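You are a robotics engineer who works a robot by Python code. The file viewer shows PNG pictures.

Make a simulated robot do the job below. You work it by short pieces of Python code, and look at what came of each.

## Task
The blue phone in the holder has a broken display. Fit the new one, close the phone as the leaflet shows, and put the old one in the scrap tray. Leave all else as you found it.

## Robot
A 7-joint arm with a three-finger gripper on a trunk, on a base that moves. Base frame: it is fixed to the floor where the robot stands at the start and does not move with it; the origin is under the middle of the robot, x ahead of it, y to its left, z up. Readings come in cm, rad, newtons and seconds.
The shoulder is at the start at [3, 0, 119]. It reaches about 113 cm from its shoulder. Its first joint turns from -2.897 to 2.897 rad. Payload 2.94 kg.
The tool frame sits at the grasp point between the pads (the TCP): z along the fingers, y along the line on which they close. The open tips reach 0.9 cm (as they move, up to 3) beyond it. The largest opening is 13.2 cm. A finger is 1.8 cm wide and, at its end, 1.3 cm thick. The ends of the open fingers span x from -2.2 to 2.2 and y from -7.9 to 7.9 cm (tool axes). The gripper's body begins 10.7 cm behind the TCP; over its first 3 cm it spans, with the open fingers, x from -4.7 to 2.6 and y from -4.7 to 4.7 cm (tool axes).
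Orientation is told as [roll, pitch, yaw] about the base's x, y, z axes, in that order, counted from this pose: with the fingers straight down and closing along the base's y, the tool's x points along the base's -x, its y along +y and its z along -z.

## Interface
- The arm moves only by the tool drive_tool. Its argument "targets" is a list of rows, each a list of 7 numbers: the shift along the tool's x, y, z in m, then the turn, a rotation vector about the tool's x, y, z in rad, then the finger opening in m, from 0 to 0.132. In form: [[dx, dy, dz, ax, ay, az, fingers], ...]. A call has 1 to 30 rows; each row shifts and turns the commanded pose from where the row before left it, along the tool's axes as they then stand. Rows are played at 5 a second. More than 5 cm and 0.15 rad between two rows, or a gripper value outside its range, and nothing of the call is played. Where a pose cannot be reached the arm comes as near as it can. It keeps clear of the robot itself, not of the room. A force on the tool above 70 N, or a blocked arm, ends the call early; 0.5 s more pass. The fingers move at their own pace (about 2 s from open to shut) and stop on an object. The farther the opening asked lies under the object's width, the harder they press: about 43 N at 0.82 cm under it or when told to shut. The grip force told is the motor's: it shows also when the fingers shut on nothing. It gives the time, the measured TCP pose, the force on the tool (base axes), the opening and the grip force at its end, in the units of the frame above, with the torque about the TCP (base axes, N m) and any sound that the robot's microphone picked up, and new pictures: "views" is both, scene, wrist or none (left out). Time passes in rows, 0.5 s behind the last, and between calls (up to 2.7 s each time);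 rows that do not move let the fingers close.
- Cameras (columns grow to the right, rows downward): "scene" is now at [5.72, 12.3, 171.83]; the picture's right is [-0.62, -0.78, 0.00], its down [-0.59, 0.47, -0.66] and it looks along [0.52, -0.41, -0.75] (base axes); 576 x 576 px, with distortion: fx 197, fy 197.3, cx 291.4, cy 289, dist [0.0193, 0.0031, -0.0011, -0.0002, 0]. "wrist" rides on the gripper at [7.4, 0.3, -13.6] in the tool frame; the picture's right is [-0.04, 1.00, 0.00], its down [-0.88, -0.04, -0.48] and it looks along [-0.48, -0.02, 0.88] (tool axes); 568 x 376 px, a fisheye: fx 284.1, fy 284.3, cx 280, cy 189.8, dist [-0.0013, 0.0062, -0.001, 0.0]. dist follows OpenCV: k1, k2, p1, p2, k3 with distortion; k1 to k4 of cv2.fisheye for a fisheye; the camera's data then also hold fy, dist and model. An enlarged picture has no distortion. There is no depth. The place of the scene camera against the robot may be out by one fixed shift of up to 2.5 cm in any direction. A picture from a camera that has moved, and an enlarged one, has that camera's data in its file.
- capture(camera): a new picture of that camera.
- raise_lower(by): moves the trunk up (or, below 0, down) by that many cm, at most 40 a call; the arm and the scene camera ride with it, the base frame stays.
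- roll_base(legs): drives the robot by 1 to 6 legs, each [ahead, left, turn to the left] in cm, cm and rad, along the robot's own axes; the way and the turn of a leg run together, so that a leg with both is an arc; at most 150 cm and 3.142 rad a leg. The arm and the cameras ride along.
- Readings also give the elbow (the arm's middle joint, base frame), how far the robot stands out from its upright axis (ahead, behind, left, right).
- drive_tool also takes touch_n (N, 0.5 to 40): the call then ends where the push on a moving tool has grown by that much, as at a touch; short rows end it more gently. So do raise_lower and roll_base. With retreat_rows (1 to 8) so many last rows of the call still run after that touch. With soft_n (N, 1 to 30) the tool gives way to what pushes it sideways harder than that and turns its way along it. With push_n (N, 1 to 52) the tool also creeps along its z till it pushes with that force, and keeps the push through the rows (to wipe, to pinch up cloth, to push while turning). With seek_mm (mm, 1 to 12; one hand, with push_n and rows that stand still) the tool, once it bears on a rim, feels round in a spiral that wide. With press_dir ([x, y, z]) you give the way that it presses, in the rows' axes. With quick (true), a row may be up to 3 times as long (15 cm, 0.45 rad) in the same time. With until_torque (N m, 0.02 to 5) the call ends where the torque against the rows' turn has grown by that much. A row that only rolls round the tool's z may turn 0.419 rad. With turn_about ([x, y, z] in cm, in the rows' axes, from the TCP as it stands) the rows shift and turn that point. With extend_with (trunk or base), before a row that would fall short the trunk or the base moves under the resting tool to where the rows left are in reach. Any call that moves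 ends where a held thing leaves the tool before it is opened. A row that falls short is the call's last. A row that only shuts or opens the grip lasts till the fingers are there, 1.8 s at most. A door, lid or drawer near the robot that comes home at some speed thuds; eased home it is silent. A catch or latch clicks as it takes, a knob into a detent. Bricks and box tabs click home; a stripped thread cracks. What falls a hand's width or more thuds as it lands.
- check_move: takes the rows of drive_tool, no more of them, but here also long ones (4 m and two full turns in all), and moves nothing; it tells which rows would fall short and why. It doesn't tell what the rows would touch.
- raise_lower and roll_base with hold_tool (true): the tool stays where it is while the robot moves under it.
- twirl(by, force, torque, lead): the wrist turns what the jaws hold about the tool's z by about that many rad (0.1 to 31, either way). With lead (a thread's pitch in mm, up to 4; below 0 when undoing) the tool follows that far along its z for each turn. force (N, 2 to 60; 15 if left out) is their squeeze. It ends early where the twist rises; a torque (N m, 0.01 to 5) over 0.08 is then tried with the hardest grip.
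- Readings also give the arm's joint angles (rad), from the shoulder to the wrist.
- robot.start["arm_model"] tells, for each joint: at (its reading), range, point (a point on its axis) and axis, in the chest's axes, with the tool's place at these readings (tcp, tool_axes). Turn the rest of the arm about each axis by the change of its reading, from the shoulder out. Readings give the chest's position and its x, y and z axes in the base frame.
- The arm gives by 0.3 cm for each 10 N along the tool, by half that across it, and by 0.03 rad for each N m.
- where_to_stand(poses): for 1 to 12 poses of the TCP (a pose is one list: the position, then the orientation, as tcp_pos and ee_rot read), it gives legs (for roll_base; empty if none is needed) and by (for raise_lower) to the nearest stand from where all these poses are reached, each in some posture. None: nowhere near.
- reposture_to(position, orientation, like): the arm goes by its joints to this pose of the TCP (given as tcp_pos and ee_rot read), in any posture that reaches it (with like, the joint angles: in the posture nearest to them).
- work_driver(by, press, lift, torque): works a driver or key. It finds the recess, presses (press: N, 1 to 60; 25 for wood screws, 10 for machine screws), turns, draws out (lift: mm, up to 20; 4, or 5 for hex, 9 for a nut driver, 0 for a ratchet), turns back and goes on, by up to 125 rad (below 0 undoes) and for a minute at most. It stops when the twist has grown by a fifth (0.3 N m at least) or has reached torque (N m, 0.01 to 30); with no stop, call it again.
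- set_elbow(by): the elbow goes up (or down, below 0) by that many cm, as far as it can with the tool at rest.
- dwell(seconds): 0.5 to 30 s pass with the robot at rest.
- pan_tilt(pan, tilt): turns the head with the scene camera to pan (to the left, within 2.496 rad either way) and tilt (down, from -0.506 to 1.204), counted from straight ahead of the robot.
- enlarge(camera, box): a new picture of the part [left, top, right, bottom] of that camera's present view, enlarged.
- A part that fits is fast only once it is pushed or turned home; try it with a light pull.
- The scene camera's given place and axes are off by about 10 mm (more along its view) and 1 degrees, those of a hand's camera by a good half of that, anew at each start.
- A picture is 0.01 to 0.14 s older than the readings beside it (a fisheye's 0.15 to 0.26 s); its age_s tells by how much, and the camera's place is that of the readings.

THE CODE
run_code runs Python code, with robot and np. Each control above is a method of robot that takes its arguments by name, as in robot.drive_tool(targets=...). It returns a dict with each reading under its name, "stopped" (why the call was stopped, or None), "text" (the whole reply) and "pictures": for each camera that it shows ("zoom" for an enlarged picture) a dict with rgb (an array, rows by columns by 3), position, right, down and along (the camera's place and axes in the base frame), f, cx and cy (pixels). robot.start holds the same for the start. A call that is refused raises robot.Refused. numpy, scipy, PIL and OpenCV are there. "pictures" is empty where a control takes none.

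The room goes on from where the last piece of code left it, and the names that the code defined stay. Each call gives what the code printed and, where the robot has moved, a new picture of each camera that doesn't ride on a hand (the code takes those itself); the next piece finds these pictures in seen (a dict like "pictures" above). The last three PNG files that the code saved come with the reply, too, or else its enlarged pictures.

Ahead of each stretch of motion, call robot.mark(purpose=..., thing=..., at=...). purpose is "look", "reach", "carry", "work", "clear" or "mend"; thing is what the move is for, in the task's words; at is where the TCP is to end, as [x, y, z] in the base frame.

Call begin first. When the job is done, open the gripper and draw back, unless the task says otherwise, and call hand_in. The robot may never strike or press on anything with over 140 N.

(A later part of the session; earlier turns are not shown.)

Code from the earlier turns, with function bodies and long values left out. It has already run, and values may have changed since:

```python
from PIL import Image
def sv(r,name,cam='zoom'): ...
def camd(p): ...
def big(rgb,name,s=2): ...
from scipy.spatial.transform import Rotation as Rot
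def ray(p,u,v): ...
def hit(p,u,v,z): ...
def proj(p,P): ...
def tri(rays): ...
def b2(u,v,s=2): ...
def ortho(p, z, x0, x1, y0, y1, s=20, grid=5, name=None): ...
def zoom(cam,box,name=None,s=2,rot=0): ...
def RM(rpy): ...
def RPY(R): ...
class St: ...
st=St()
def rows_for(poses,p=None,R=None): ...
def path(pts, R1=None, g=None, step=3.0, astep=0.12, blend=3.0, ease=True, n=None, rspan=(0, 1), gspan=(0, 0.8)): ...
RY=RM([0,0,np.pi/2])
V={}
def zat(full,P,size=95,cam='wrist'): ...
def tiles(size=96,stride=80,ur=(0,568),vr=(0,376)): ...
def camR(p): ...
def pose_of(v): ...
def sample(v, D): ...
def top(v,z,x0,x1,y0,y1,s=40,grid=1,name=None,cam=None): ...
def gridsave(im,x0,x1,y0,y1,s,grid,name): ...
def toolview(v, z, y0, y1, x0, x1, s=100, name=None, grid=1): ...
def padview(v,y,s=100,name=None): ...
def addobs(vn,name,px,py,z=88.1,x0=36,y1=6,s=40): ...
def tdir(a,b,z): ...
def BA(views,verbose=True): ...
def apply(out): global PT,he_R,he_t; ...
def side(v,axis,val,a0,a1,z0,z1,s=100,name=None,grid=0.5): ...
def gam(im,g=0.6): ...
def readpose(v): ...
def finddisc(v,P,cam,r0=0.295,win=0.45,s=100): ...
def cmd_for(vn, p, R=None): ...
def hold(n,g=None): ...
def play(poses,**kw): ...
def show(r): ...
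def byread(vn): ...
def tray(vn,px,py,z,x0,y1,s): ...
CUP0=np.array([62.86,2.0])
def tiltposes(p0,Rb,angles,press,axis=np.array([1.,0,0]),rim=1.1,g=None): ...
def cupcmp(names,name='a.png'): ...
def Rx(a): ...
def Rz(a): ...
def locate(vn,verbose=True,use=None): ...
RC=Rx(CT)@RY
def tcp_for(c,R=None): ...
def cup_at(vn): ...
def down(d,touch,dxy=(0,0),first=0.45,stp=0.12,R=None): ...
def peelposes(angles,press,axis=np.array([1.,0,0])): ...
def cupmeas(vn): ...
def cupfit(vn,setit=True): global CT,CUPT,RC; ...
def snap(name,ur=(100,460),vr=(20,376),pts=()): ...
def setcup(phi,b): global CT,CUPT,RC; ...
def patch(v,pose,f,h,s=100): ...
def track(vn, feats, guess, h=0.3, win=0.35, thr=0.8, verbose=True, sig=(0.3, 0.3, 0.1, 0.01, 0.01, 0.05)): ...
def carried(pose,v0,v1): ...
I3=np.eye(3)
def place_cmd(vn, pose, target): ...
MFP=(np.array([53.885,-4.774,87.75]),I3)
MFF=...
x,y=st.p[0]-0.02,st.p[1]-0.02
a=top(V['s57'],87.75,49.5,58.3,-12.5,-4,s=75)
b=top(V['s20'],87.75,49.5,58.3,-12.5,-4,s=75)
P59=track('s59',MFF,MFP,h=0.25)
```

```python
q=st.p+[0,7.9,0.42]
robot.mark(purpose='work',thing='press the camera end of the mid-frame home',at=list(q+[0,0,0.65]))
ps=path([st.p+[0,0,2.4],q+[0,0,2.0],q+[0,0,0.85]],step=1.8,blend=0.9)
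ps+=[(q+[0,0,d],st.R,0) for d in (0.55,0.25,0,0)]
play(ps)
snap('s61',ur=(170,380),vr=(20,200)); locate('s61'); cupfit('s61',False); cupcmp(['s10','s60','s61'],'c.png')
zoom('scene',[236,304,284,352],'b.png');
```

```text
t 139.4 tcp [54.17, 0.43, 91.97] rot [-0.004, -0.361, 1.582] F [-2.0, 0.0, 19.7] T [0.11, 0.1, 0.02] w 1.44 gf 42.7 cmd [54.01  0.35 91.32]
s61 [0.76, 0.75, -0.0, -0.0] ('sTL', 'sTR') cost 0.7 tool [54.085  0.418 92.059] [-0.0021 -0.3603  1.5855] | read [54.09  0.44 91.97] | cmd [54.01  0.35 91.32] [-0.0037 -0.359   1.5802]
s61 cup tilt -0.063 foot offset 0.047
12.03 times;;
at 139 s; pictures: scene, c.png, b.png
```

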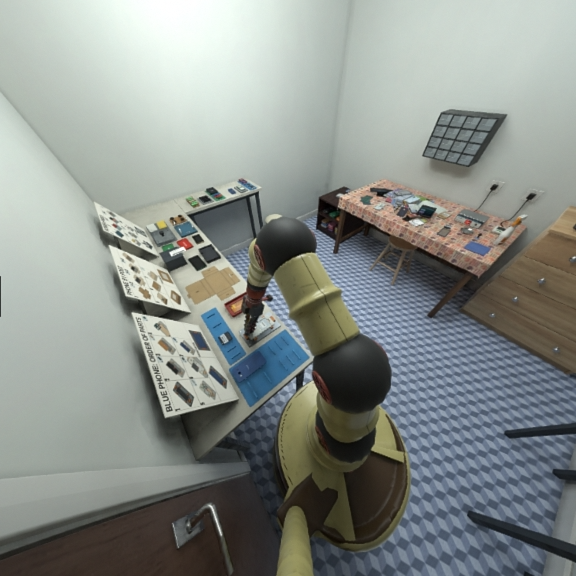

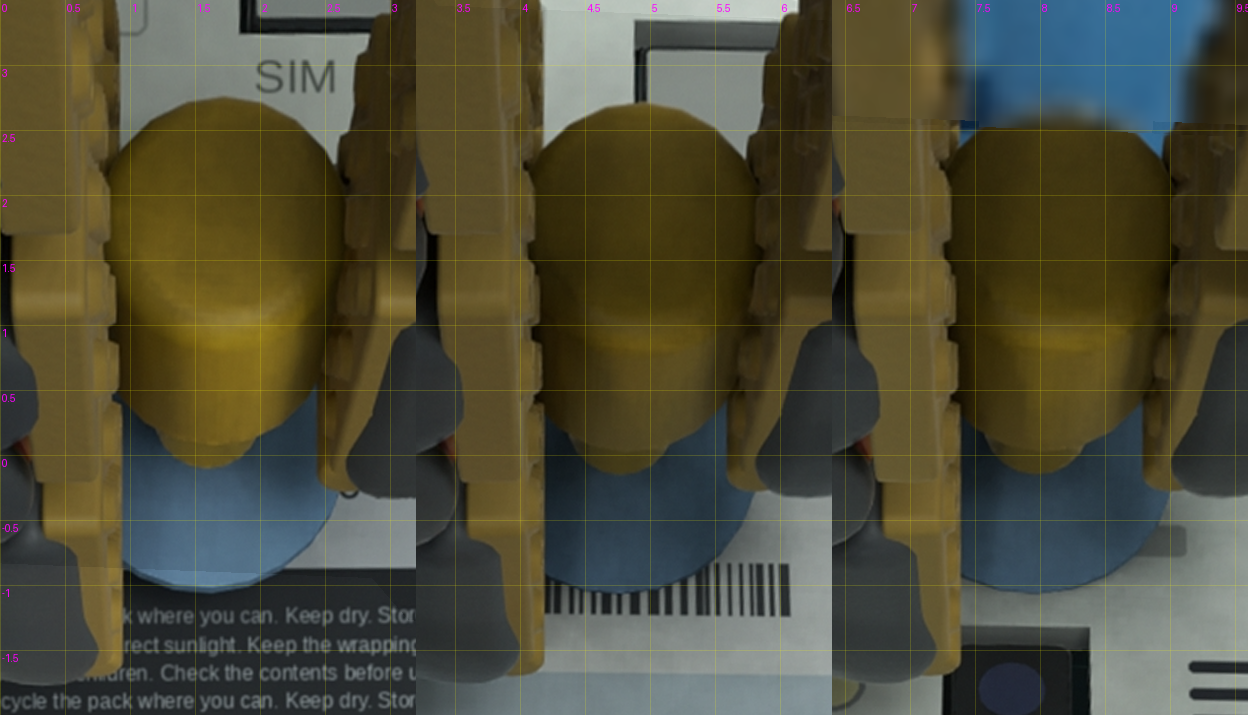

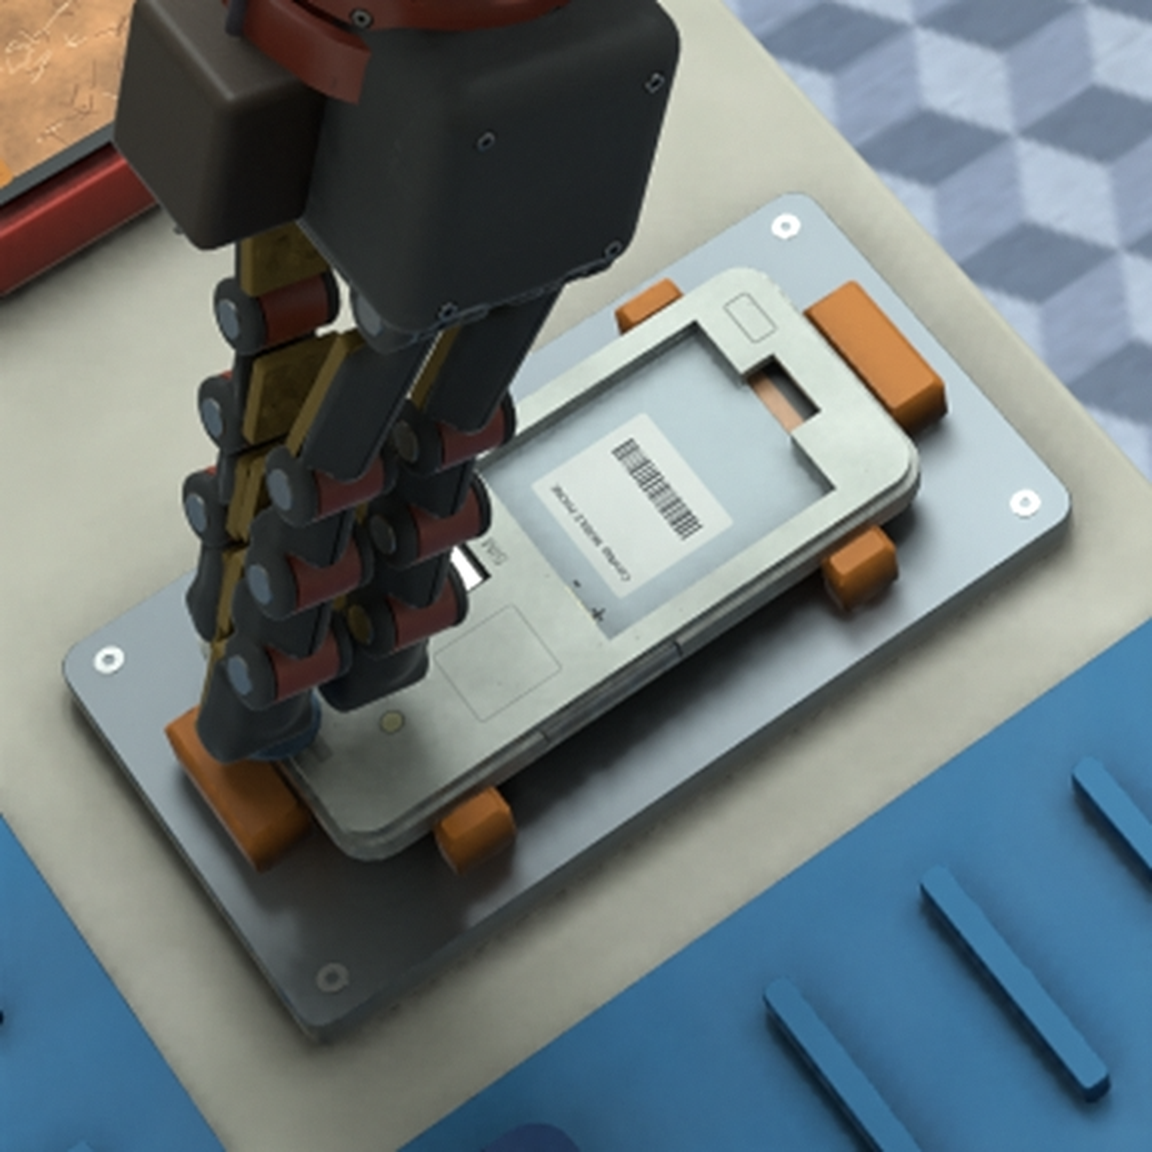

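```python
setcup(0.0,0.0)
BTP=(np.array([53.885,-7.02,87.72]),I3)
BTF=[('s10',BTP,np.array(f)-BTP[0]) for f in ([55.45,-8.95,87.72],[52.1,-9.05,87.72],[53.9,-9.05,87.72],[55.75,-8.0,87.72],[55.7,-7.7,87.72])]
track('s7',BTF,BTP,h=0.25); track('s11',BTF,BTP,h=0.25)
BATM=np.array([59.78,10.68])
robot.mark(purpose='reach',thing='battery, with the suction cup',at=list(tcp_for(np.r_[BATM,86.4])))
o=np.array([0.1,-0.1,0])
play(path([st.p+[0,0,2.7],tcp_for(np.r_[BATM,89.4])+o,tcp_for(np.r_[BATM,87.2])+o],RC,step=1.8,blend=1.3,rspan=(0.1,0.85)))
snap('s62',ur=(190,360),vr=(60,230)); locate('s62'); print(cup_at('s62'))
P62=track('s62',BTF,(np.r_[BATM,86.4],I3),h=0.25)
e=P62[0][:2]-cup_at('s62')[:2]; print(e)
r=down(1.45,7,dxy=np.clip(e,-0.25,0.25),first=0.4)
snap('s63',ur=(190,360),vr=(60,230)); locate('s63'); print(cup_at('s63'))
P63=track('s63',BTF,P62,h=0.25)
q,Q=place_cmd('s63',P63,(BTP[0]+[0,0,0.95],I3)); print(q,RPY(Q))
robot.mark(purpose='carry',thing='battery into its bay',at=list(q-[0,0,0.95]))
o=np.array([0.11,-0.06,0])
play(path([st.p+[0,0,3.2],q+o+[0,0,1.4],q+o],Rz(Rot.from_matrix(P63[1].T).as_rotvec()[2])@RC,step=2.0,blend=1.4))
snap('s64',ur=(170,380),vr=(40,230)); locate('s64')
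P64=track('s64',BTF,carried(P63,'s63','s64'),h=0.25); track('s64',MFF[:2]+MFF[5:],MFP,h=0.25)
top(V['s64'],87.75,49,59,-13,-1,s=70,name='a.png'); zoom('scene',[236,304,284,352],'b.png');
```

```text
s7 part [53.887 -7.017 87.738] [-0.0005 -0.0004  0.0002] cost 0.1 [0.99, 0.99, 0.99, 0.97, 1.0]
s11 part [53.977 -7.067 87.77 ] [-0.0001 -0.002  -0.0022] cost 0.3 [1.0, 0.98, 0.99, 0.98, 1.0]
t 142.2 tcp [59.6, 10.85, 91.35] rot [0.003, 0.0, 1.575] F [0.0, -0.8, -0.4] T [0.01, 0.0, 0.0] w 1.44 gf 43.0 cmd [59.9  10.58 91.47]
s62 [0.26, 0.69, -0.0, -0.0] ('sTR',) cost 0.0 tool [59.493 10.783 91.396] [4.8000e-03 6.0000e-04 1.5747e+00] | read [59.52 10.79 91.4 ] | cmd [59.9  10.58 91.47] [0.     0.     1.5708]
[59.45217479 10.78001388 87.12642857]
s62 part [59.729 10.824 86.352] [-0.0013  0.0013  0.0011] cost 0.4 [0.99, 0.99, 0.99, 0.97, 1.0]
[0.27640616 0.04412831]
t 144.3 tcp [60.15, 10.89, 90.61] rot [0.003, -0.002, 1.575] F [0.1, 0.4, -0.1] T [0.02, 0.01, -0.01] w 1.44 gf 43.2 cmd [60.15 10.62 90.61]
    stopped in row 8: the force on the tool changed by as much as was asked; the commanded pose now lies on the row's line, as far along as the tool got
s63 [0.27, 0.64, -0.0, -0.0] ('sTR',) cost 0.6 tool [60.032 10.82  90.6  ] [ 3.4000e-03 -8.0000e-04  1.5742e+00] | read [60.1 10.9 90.6] | cmd [60.15 10.62 90.61] [0.     0.     1.5708]
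[59.99741854 10.82359295 86.33028195]
s63 part [59.811 10.862 86.362] [-0.0023  0.0005  0.0012] cost 0.1 [0.99, 0.99, 0.99, 0.97, 1.0]
[54.10369397 -7.07202711 92.90776219] [ 0.00290241 -0.00309118  1.57294372]
t 147.5 tcp [54.08, -6.99, 92.84] rot [0.002, -0.002, 1.575] F [-0.3, -0.4, -1.1] T [-0.02, -0.02, 0.02] w 1.44 gf 43.0 cmd [54.21 -7.13 92.91]
s64 [0.21, 0.17, 0.56, 0.73] ('sBL', 'sBR') cost 0.9 tool [54.053 -7.003 92.946] [ 1.7000e-03 -5.0000e-04  1.5739e+00] | read [54.01 -7.   92.86] | cmd [54.21 -7.13 92.91] [0.     0.     1.5696]
s64 part [53.844 -6.955 88.687] [-0.0029 -0.0019  0.0004] cost 0.1 [0.99, 0.97, 0.99, 0.97, 1.0]
s64 part [53.88  -4.775 87.759] [-0.0005  0.0002 -0.0015] cost 0.0 [0.98, 0.98, 0.92, 0.99]
12.03 times;;
at 147 s; pictures: scene, a.png, b.png
```

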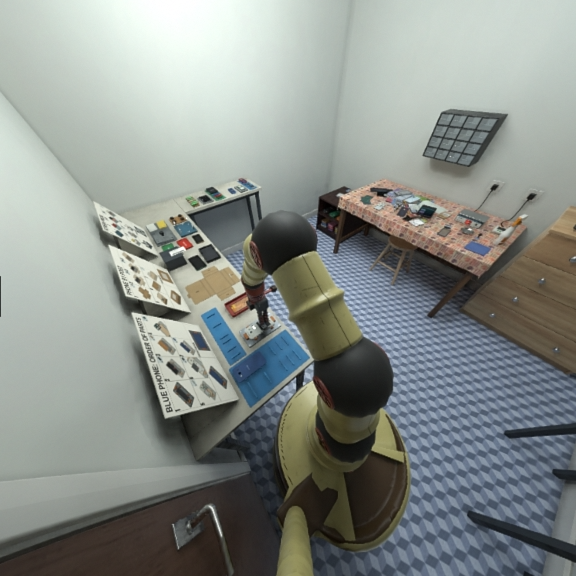

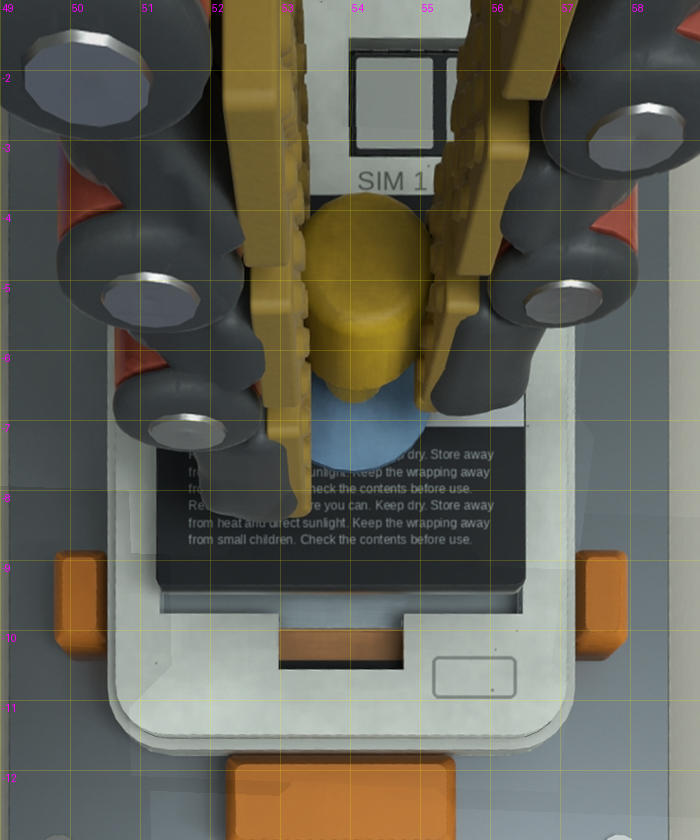

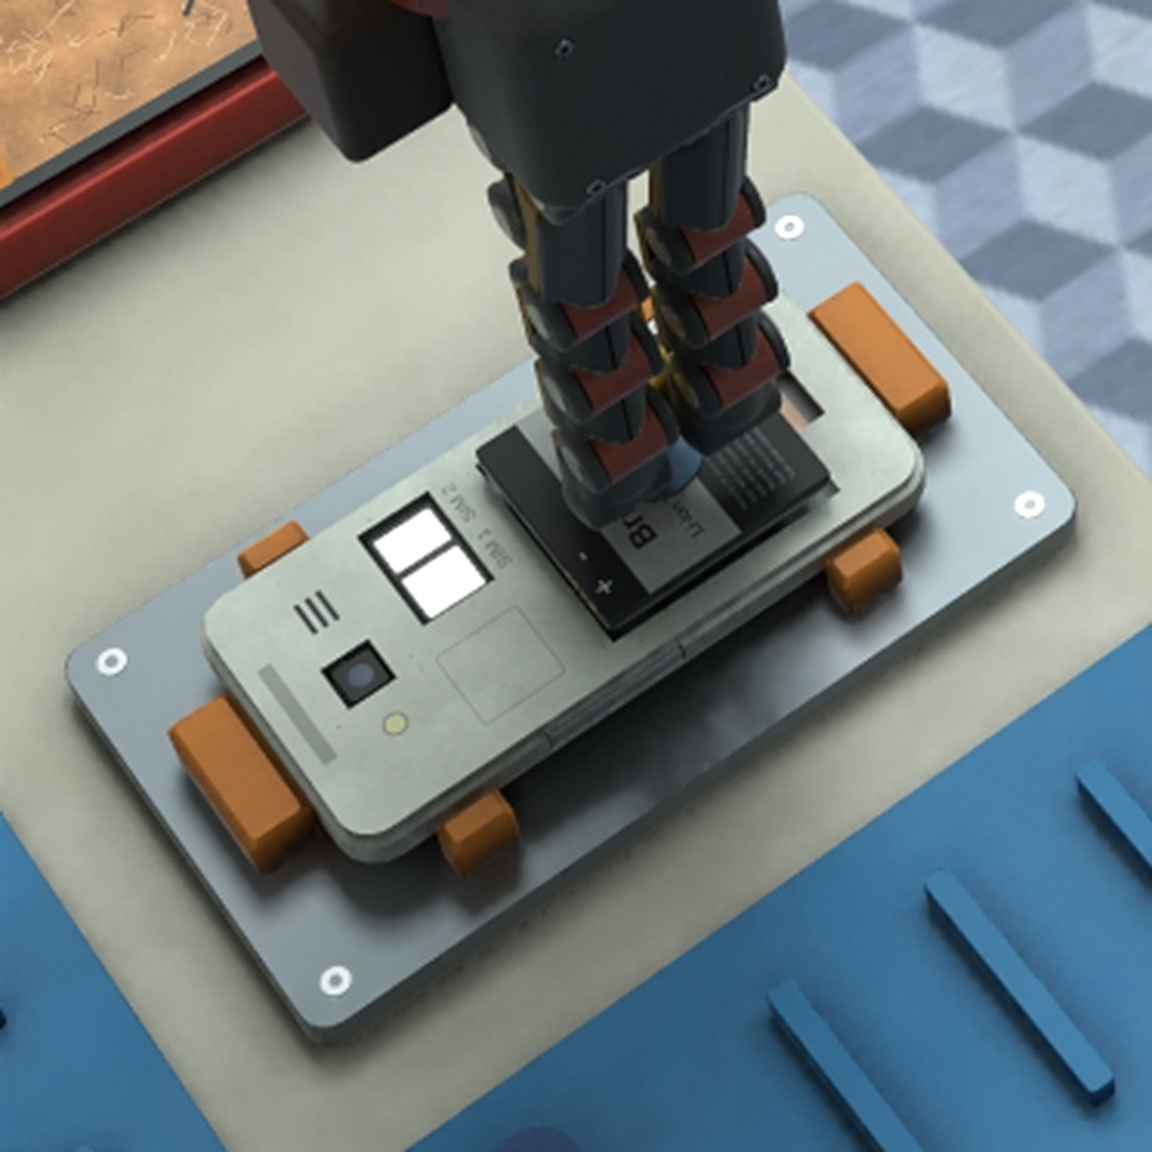

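```python
r=down(1.5,4,dxy=(0.01,-0.04),first=0.25,stp=0.13)
snap('s65',ur=(170,380),vr=(40,230)); locate('s65'); print(cup_at('s65'))
P65=track('s65',BTF,carried(P64,'s64','s65'),h=0.25)
top(V['s65'],87.75,49,59,-13,-1,s=70,name='a.png')
if P65[0][2]<87.78:
    ps=peelposes([0.02,0.11,0.21,0.31,0.40,0.43],[0.3,0.42,0.5,0.52,0.52,0.5])
    robot.mark(purpose='work',thing='peel the suction cup off the battery',at=list(ps[-1][0]))
    play(ps)
    snap('s66',ur=(170,380),vr=(40,260)); locate('s66')
    P66=track('s66',BTF,BTP,h=0.25,thr=0.7); cupfit('s66',False)
    top(V['s66'],87.75,49,59,-13,-1,s=70,name='b.png'); zoom('scene',[236,304,284,352],'c.png')
```

```text
t 149.3 tcp [54.06, -6.92, 92.42] rot [0.003, -0.002, 1.575] F [0.3, -0.2, 0.7] T [0.05, -0.02, -0.03] w 1.44 gf 42.6 cmd [54.22 -7.17 92.42]
    stopped in row 7: the force on the tool changed by as much as was asked; the commanded pose now lies on the row's line, as far along as the tool got
s65 [0.24, 0.2, 0.58, 0.73] ('sBL', 'sBR') cost 0.5 tool [54.021 -6.949 92.358] [0.0027 0.0016 1.5736] | read [54.04 -6.97 92.44] | cmd [54.22 -7.17 92.42] [0.     0.     1.5696]
[53.98896121 -6.95580148 88.0878073 ]
s65 part [53.802 -6.92  88.016] [ 0.0044 -0.0042  0.0016] cost 2.5 [0.96, 0.95, 0.98, 0.97, 0.99]
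at 149 s; pictures: scene, a.png
```

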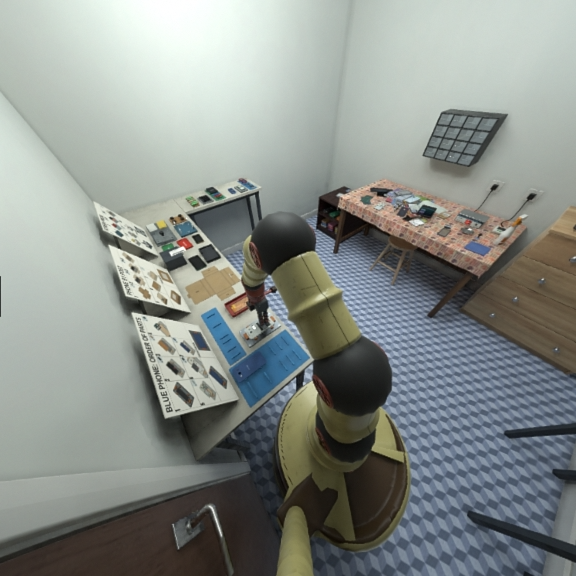

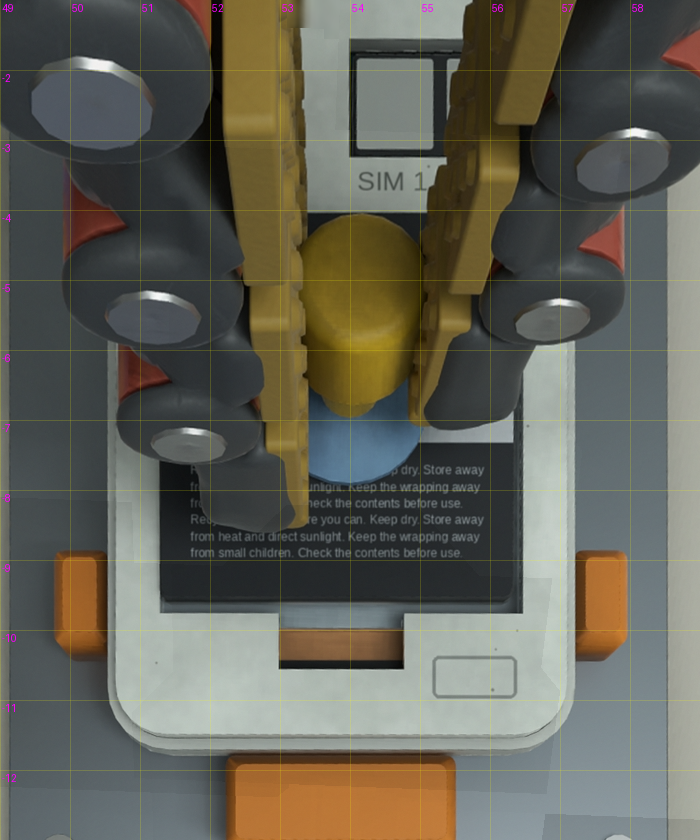

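```python
r=down(0.9,4,dxy=(0.04,-0.12),first=-0.06,stp=0.12)
snap('s65',ur=(170,380),vr=(40,230)); locate('s65'); print(cup_at('s65'))
P65=track('s65',BTF,carried(P64,'s64','s65'),h=0.25)
top(V['s65'],87.75,49,59,-13,-1,s=70,name='a.png')
if P65[0][2]<87.79:
    ps=peelposes([0.02,0.11,0.21,0.31,0.40,0.43],[0.3,0.42,0.5,0.52,0.52,0.5])
    robot.mark(purpose='work',thing='peel the suction cup off the battery',at=list(ps[-1][0]))
    play(ps)
    snap('s66',ur=(170,380),vr=(40,260)); locate('s66')
    P66=track('s66',BTF,BTP,h=0.25,thr=0.7); cupfit('s66',False)
    top(V['s66'],87.75,49,59,-13,-1,s=70,name='b.png'); zoom('scene',[236,304,284,352],'c.png')
```

```text
t 151.2 tcp [54.2, -7.1, 91.98] rot [0.005, -0.004, 1.574] F [-0.3, 1.5, 0.8] T [0.06, -0.02, -0.01] w 1.44 gf 42.9 cmd [54.26 -7.29 91.98]
    stopped in row 7: the force on the tool changed by as much as was asked; the commanded pose now lies on the row's line, as far along as the tool got
s65 [0.26, 0.44, 0.5, 0.71] ('sTR', 'sBL', 'sBR') cost 0.8 tool [54.127 -7.153 91.984] [ 0.0032 -0.0032  1.5734] | read [54.2  -7.14 91.93] | cmd [54.26 -7.29 91.98] [0.     0.     1.5696]
[54.09286931 -7.1391182  87.71394739]
s65 part [53.913 -7.09  87.722] [-0.0007 -0.0014 -0.0015] cost 0.1 [0.99, 0.97, 0.99, 0.97, 1.0]
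t 152.8 tcp [54.34, -9.16, 91.89] rot [0.0, -0.432, 1.569] F [0.4, 1.5, 7.6] T [0.12, -0.01, -0.01] w 1.44 gf 42.2 cmd [54.26 -9.17 91.55]
s66 [0.46, 0.16, 0.65, 0.68] ('sBL', 'sBR') cost 1.6 tool [54.25  -9.093 91.89 ] [-0.0021 -0.4315  1.5716] | read [54.28 -9.21 91.85] | cmd [54.26 -9.17 91.55] [ 6.0000e-04 -4.3000e-01  1.5695e+00]
s66 part [53.983 -7.157 87.649] [-0.0005  0.0024  0.0027] cost 0.5 [0.99, 0.55, 0.98, 0.97, 0.99]
s66 cup tilt 0.026 foot offset -0.045
12.03 times;;
at 153 s; pictures: scene, a.png, b.png, c.png
```

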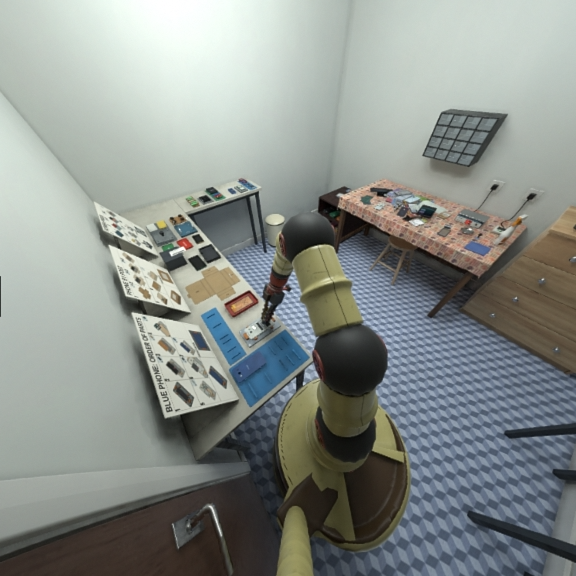

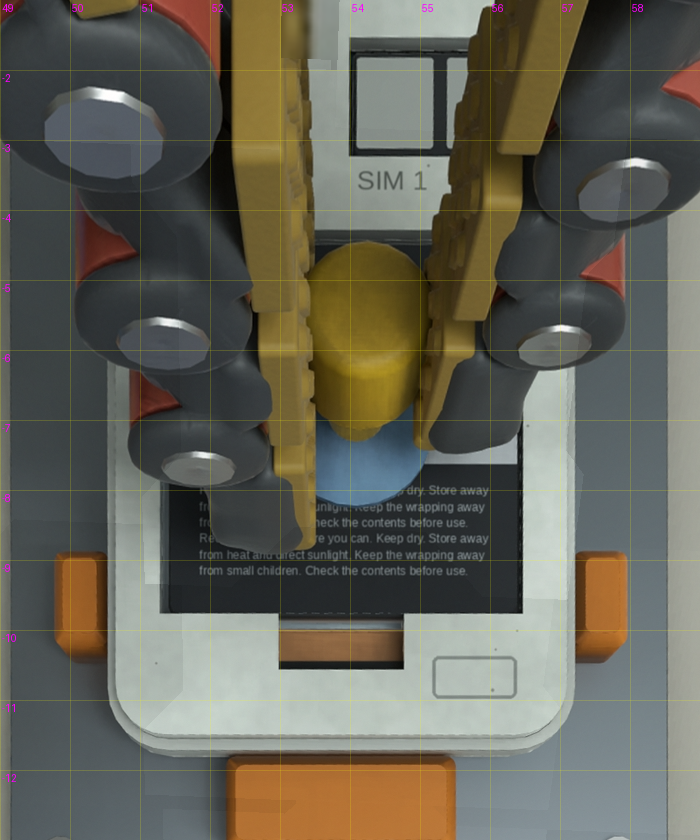

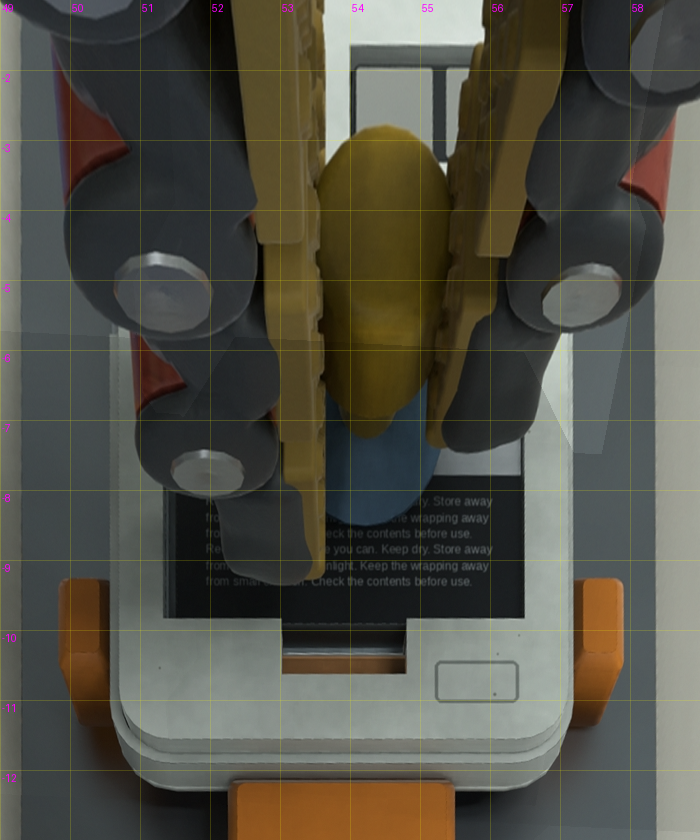

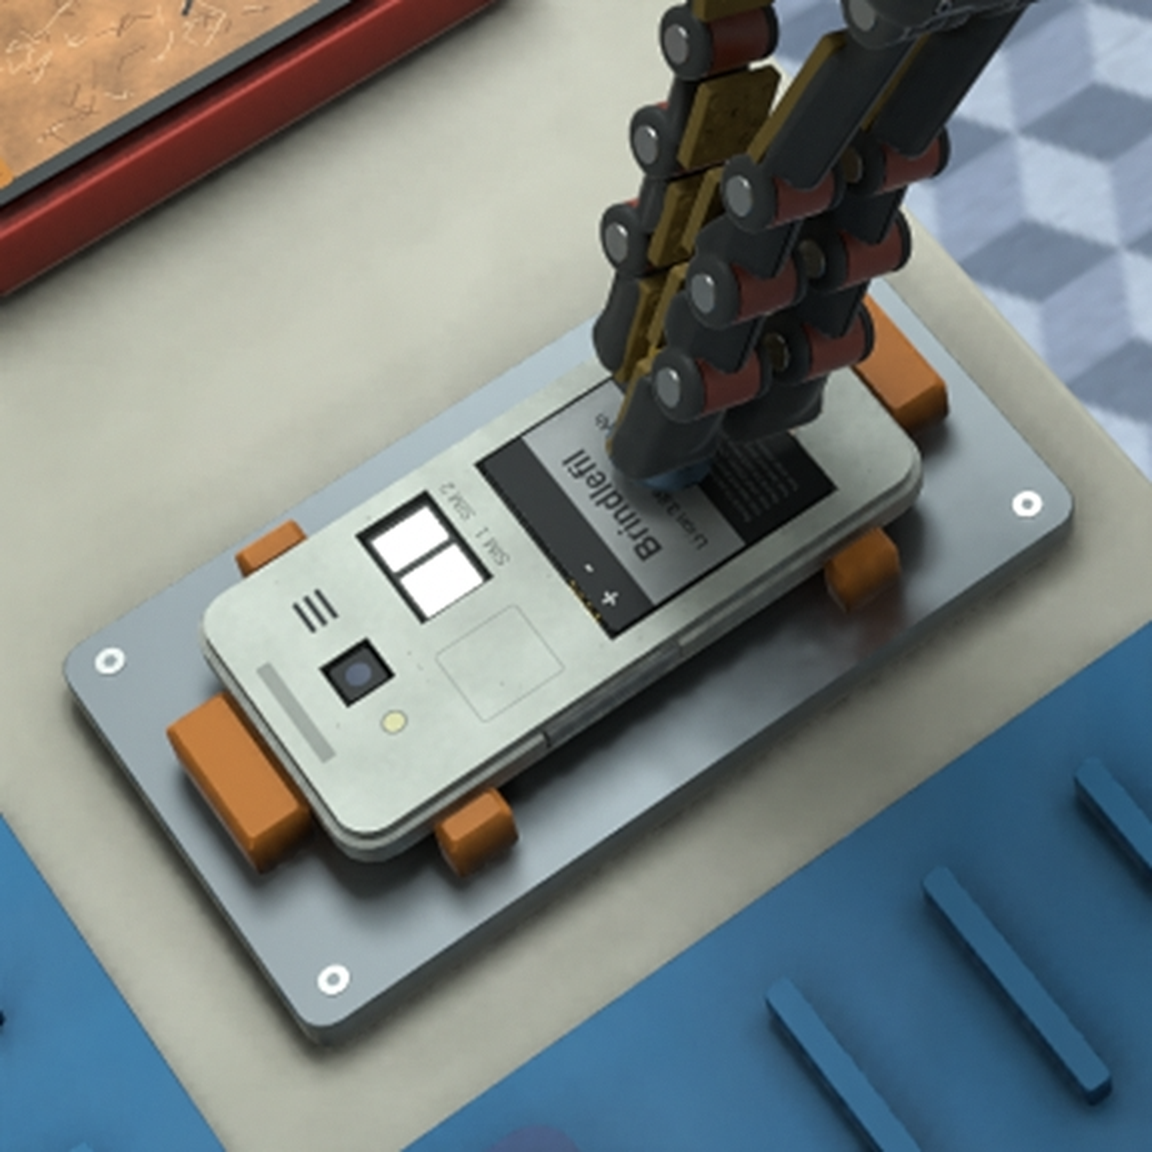

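```python
cupfit('s66')
robot.mark(purpose='carry',thing='suction cup back to its place',at=list(tcp_for(np.r_[CUP0,85.13])))
o=np.array([0.12,-0.13,0])
ps=path([st.p+[0,0,3.0],tcp_for(np.r_[CUP0,89.4])+o,tcp_for(np.r_[CUP0,85.65])+o],RC,step=1.9,blend=1.4,rspan=(0.08,0.75))
play(ps[:3])
snap('s67',ur=(170,380),vr=(40,260)); locate('s67')
P67=track('s67',BTF,BTP,h=0.25,thr=0.7); track('s67',MFF,MFP,h=0.25)
top(V['s67'],87.75,49,59,-13,-1,s=60,name='a.png')
if abs(P67[0][2]-87.72)<0.1 and np.linalg.norm(P67[0]-BTP[0])>1e-4:
    play(ps[3:])
    r=down(0.95,2,first=0.2,stp=0.1)
    snap('s68',ur=(200,360),vr=(100,260)); byread('s68'); cupfit('s68',False); print(cup_at('s68'))
    top(V['s68'],85.15,57,69,-3,7,s=60,name='b.png')
```

```text
s66 cup tilt 0.026 foot offset -0.045
t 154.7 tcp [54.9, -8.35, 94.15] rot [0.004, -0.377, 1.568] F [0.1, -1.5, 0.2] T [0.02, 0.02, 0.03] w 1.44 gf 43.2 cmd [54.86 -8.42 94.45]
s67 [0.3, 0.29, 0.52, 0.6] ('sBL', 'sBR') cost 1.7 tool [54.85  -8.319 94.383] [ 0.0049 -0.3782  1.5662] | read [54.93 -8.36 94.23] | cmd [54.86 -8.42 94.45] [ 4.0000e-04 -3.7470e-01  1.5697e+00]
s67 part [53.963 -7.127 87.701] [-0.0007  0.0003 -0.0002] cost 0.2 [0.99, 0.99, 0.99, 0.97, 1.0]
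s67 part [53.917 -4.801 87.759] [ 0.0026  0.0021 -0.0012] cost 0.3 [0.98, 0.99, 0.42, 0.58, 0.56, 0.92, 0.98]
t 157.9 tcp [62.81, 1.78, 89.87] rot [0.002, -0.028, 1.569] F [0.8, -0.1, 0.1] T [0.0, 0.02, 0.03] w 1.44 gf 43.0 cmd [63.    1.8  89.92]
t 159.7 tcp [62.91, 1.99, 89.4] rot [0.004, -0.028, 1.569] F [-0.6, 0.0, 0.3] T [0.03, 0.05, 0.0] w 1.44 gf 42.7 cmd [63.   1.8 89.4]
    stopped in row 7: the force on the tool changed by as much as was asked; the commanded pose now lies on the row's line, as far along as the tool got
s68 read [62.81   1.954 89.356] [ 9.0000e-04 -2.8400e-02  1.5702e+00]
s68 cup tilt 0.019 foot offset -0.033
[62.78654139  2.0303009  85.08666233]
at 160 s; pictures: scene, a.png, b.png
```

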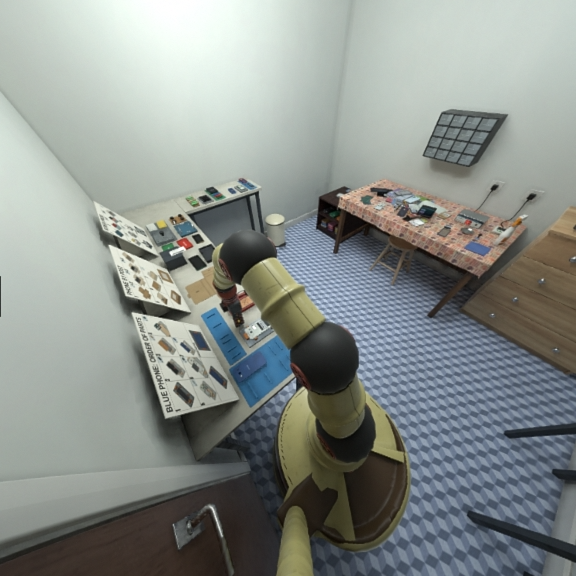

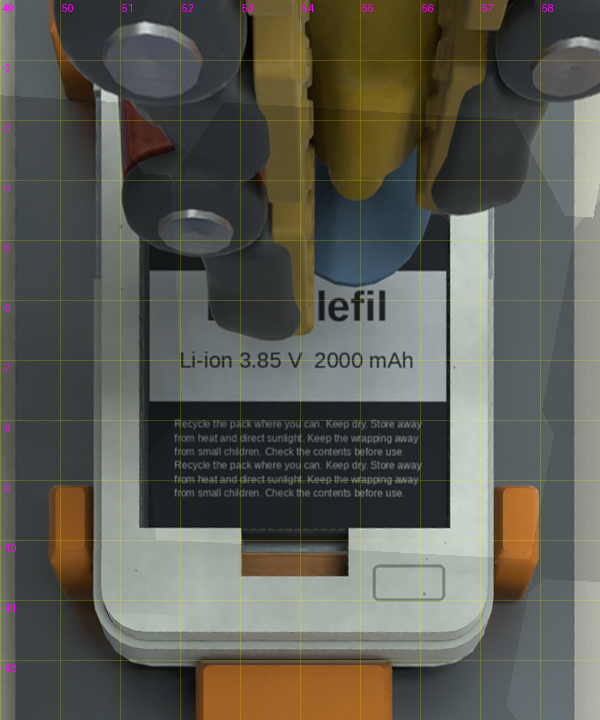

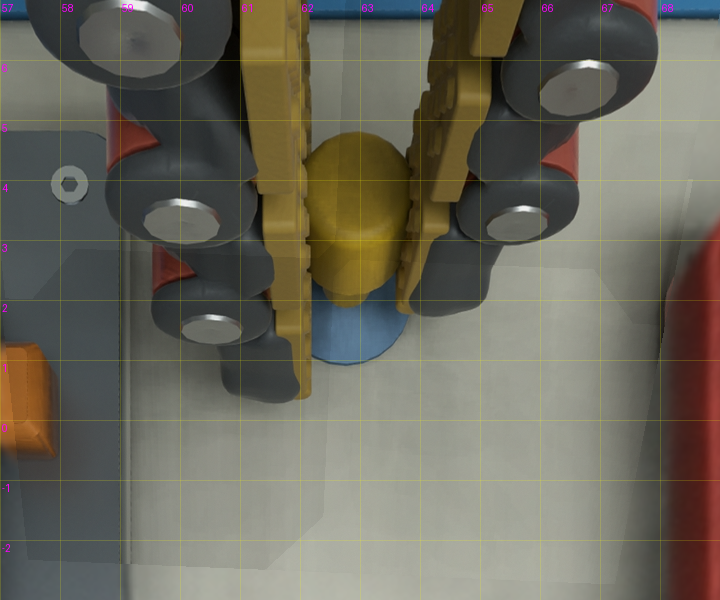

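```python
CVP=(np.array([53.885,-4.774,87.874]),I3)
CVF=[('s3',CVP,np.array(f+[87.874])-CVP[0]) for f in ([52.49,0.01],[55.3,-0.05],[53.05,-3.95],[54.75,-3.95],[52.983,-8.36],[54.911,-9.532])]
track('s4',CVF,CVP,h=0.35,thr=0.6)
robot.mark(purpose='clear',thing='suction cup',at=list(st.p+[0,0,4]))
play(hold(1,3.2))
CVM=np.array([41.18,8.62])
robot.mark(purpose='reach',thing='back cover',at=[41.18,8.62,88.76])
o=np.array([0.14,-0.1,0])
ps=path([st.p+[0,0,4.8],np.r_[CVM,94.0]+o,np.r_[CVM,90.2]+o],RY,7.7,step=2.4,blend=1.8,gspan=(0.33,1))
play(ps)
snap('s69',ur=(150,400),vr=(20,300)); locate('s69')
P69=track('s69',CVF,(np.r_[CVM,86.37],I3),h=0.35,thr=0.6)
top(V['s69'],86.37,34,52,-1,18,s=45,name='a.png'); big(V['s69']['full']['rgb'],'b.png')
```

```text
s4 part [53.884 -4.772 87.873] [-0.0006 -0.0002  0.    ] cost 0.0 [1.0, 1.0, 1.0, 1.0, 0.94, 0.93]
t 160.7 tcp [62.96, 2.0, 89.44] rot [0.004, -0.028, 1.569] F [-0.3, -0.1, -0.2] T [0.02, -0.02, 0.02] w 3.19 gf 0.2 cmd [63.   1.8 89.4]
    mean force: [-0.36, 0.06, 0.23]
t 164.4 tcp [41.18, 8.67, 90.13] rot [0.001, 0.0, 1.57] F [-0.4, -0.1, -0.8] T [0.0, 0.02, 0.01] w 7.67 gf 0.1 cmd [41.32  8.52 90.2 ]
s69 [0.55, 0.65, -0.0, -0.0] ('sTL', 'sTR') cost 0.6 tool [41.016  8.66  90.19 ] [ 5.0000e-04 -5.0000e-04  1.5682e+00] | read [41.07  8.68 90.19] | cmd [41.32  8.52 90.2 ] [0.     0.     1.5708]
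s69 part [41.194  8.608 86.36 ] [ 0.0002 -0.0008 -0.0028] cost 0.0 [1.0, 1.0, 1.0, 1.0, 0.94, 0.93]
at 164 s; pictures: scene, a.png, b.png
```

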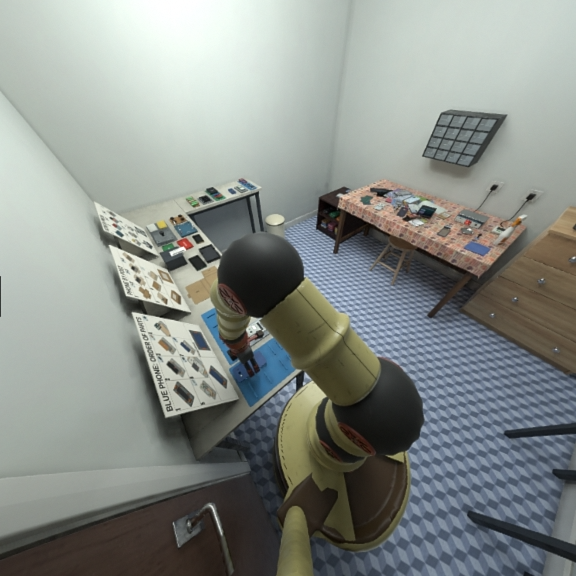

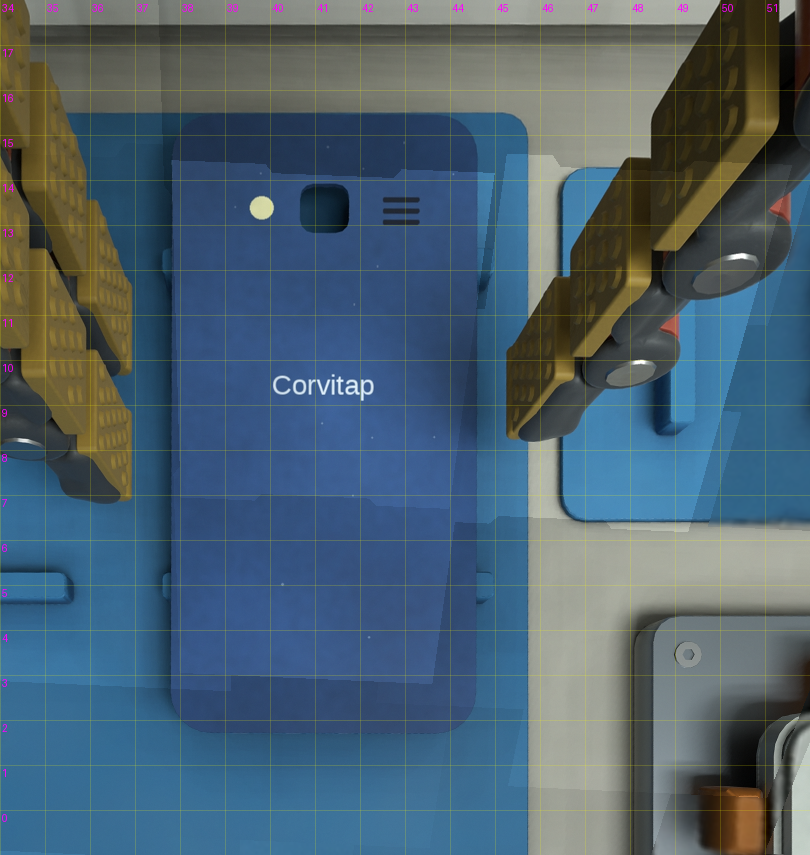

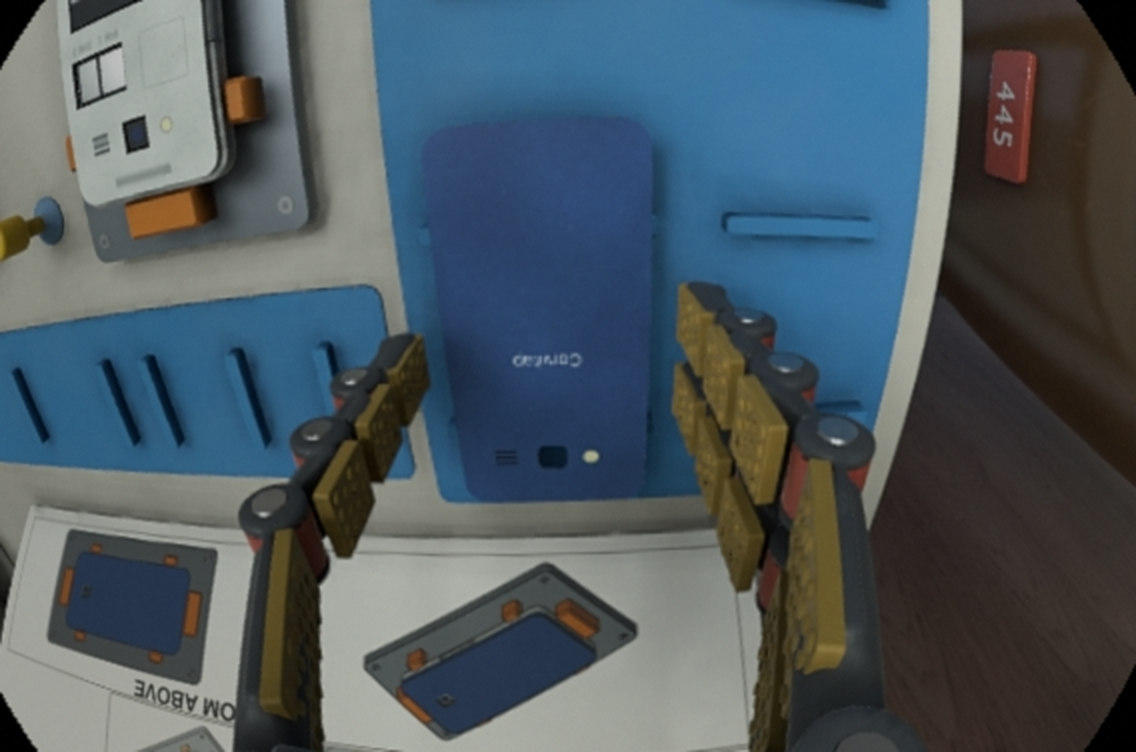

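```python
q=st.p+[0.12,-0.04,-1.44]
ps=path([q],RY,7.7,n=3)+[(q,RY,7.7),(q,RY,6.25),(q,RY,6.25)]
play(ps)
snap('s70',ur=(200,360),vr=(80,280)); locate('s70')
P70=track('s70',CVF,P69,h=0.35,thr=0.6); dz=V['s70']['tool'][0][2]-P70[0][2]; print('tcp over cover',dz)
if 2.28<dz<2.52 and st.last['gripper_force']>10:
    q,Q=place_cmd('s70',P70,(CVP[0]+[0,0,0.8],I3)); print(q,RPY(Q))
    robot.mark(purpose='carry',thing='back cover onto the phone',at=list(q-[0,0,0.8]))
    o=np.array([0.14,-0.12,0])
    play(path([st.p+[0,0,3.5],q+o+[0,0,1.3],q+o],Rz(Rot.from_matrix(P70[1].T).as_rotvec()[2]*0.7)@RY,step=2.0,blend=1.3))
    snap('s71',ur=(170,380),vr=(20,280)); locate('s71')
    P71=track('s71',CVF,carried(P70,'s70','s71'),h=0.35,thr=0.6)
    top(V['s71'],87.75,48,60,-14,4,s=50,name='a.png'); zoom('scene',[236,304,284,352],'b.png')
else: top(V['s70'],86.37,35,47,3,13,s=80,name='a.png')
```

```text
t 166.5 tcp [41.32, 8.6, 88.66] rot [0.003, 0.0, 1.57] F [-1.5, -0.7, 0.7] T [0.03, -0.04, 0.01] w 6.8 gf 25.0 cmd [41.44  8.48 88.76]
    mean force: [-0.45, -0.25, 0.69]
s70 [0.56, 0.58, -0.0, -0.0] ('sTL', 'sTR') cost 2.6 tool [41.25   8.593 88.732] [ 0.0033 -0.      1.5699] | read [41.24  8.62 88.7 ] | cmd [41.44  8.48 88.76] [0.     0.     1.5708]
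s70 part [41.254  8.602 86.353] [ 0.      0.0001 -0.0012] cost 0.2 [1.0, 1.0, 1.0, 1.0, 0.94, 0.93]
tcp over cover 2.3794192552874875
[53.88049437 -4.7830373  91.05341903] [3.14871475e-03 3.58006233e-06 1.57110062e+00]
t 169.6 tcp [53.89, -4.83, 90.93] rot [0.003, 0.002, 1.57] F [0.7, -0.2, -0.2] T [0.01, 0.04, 0.0] w 6.75 gf 24.9 cmd [54.02 -4.9  91.05]
s71 [0.77, 0.76, 0.66, 0.76] ('sTL', 'sTR', 'sBL', 'sBR') cost 4.3 tool [53.801 -4.948 91.135] [ 4.4000e-03 -2.0000e-04  1.5678e+00] | read [53.87 -4.86 91.  ] | cmd [54.02 -4.9  91.05] [0.     0.     1.5716]
s71 part [53.807 -4.941 88.749] [ 0.0004  0.0015 -0.0031] cost 0.0 [1.0, 1.0, 1.0, 1.0, 0.94, 0.93]
12.03 times;;
at 170 s; pictures: scene, a.png, b.png
```

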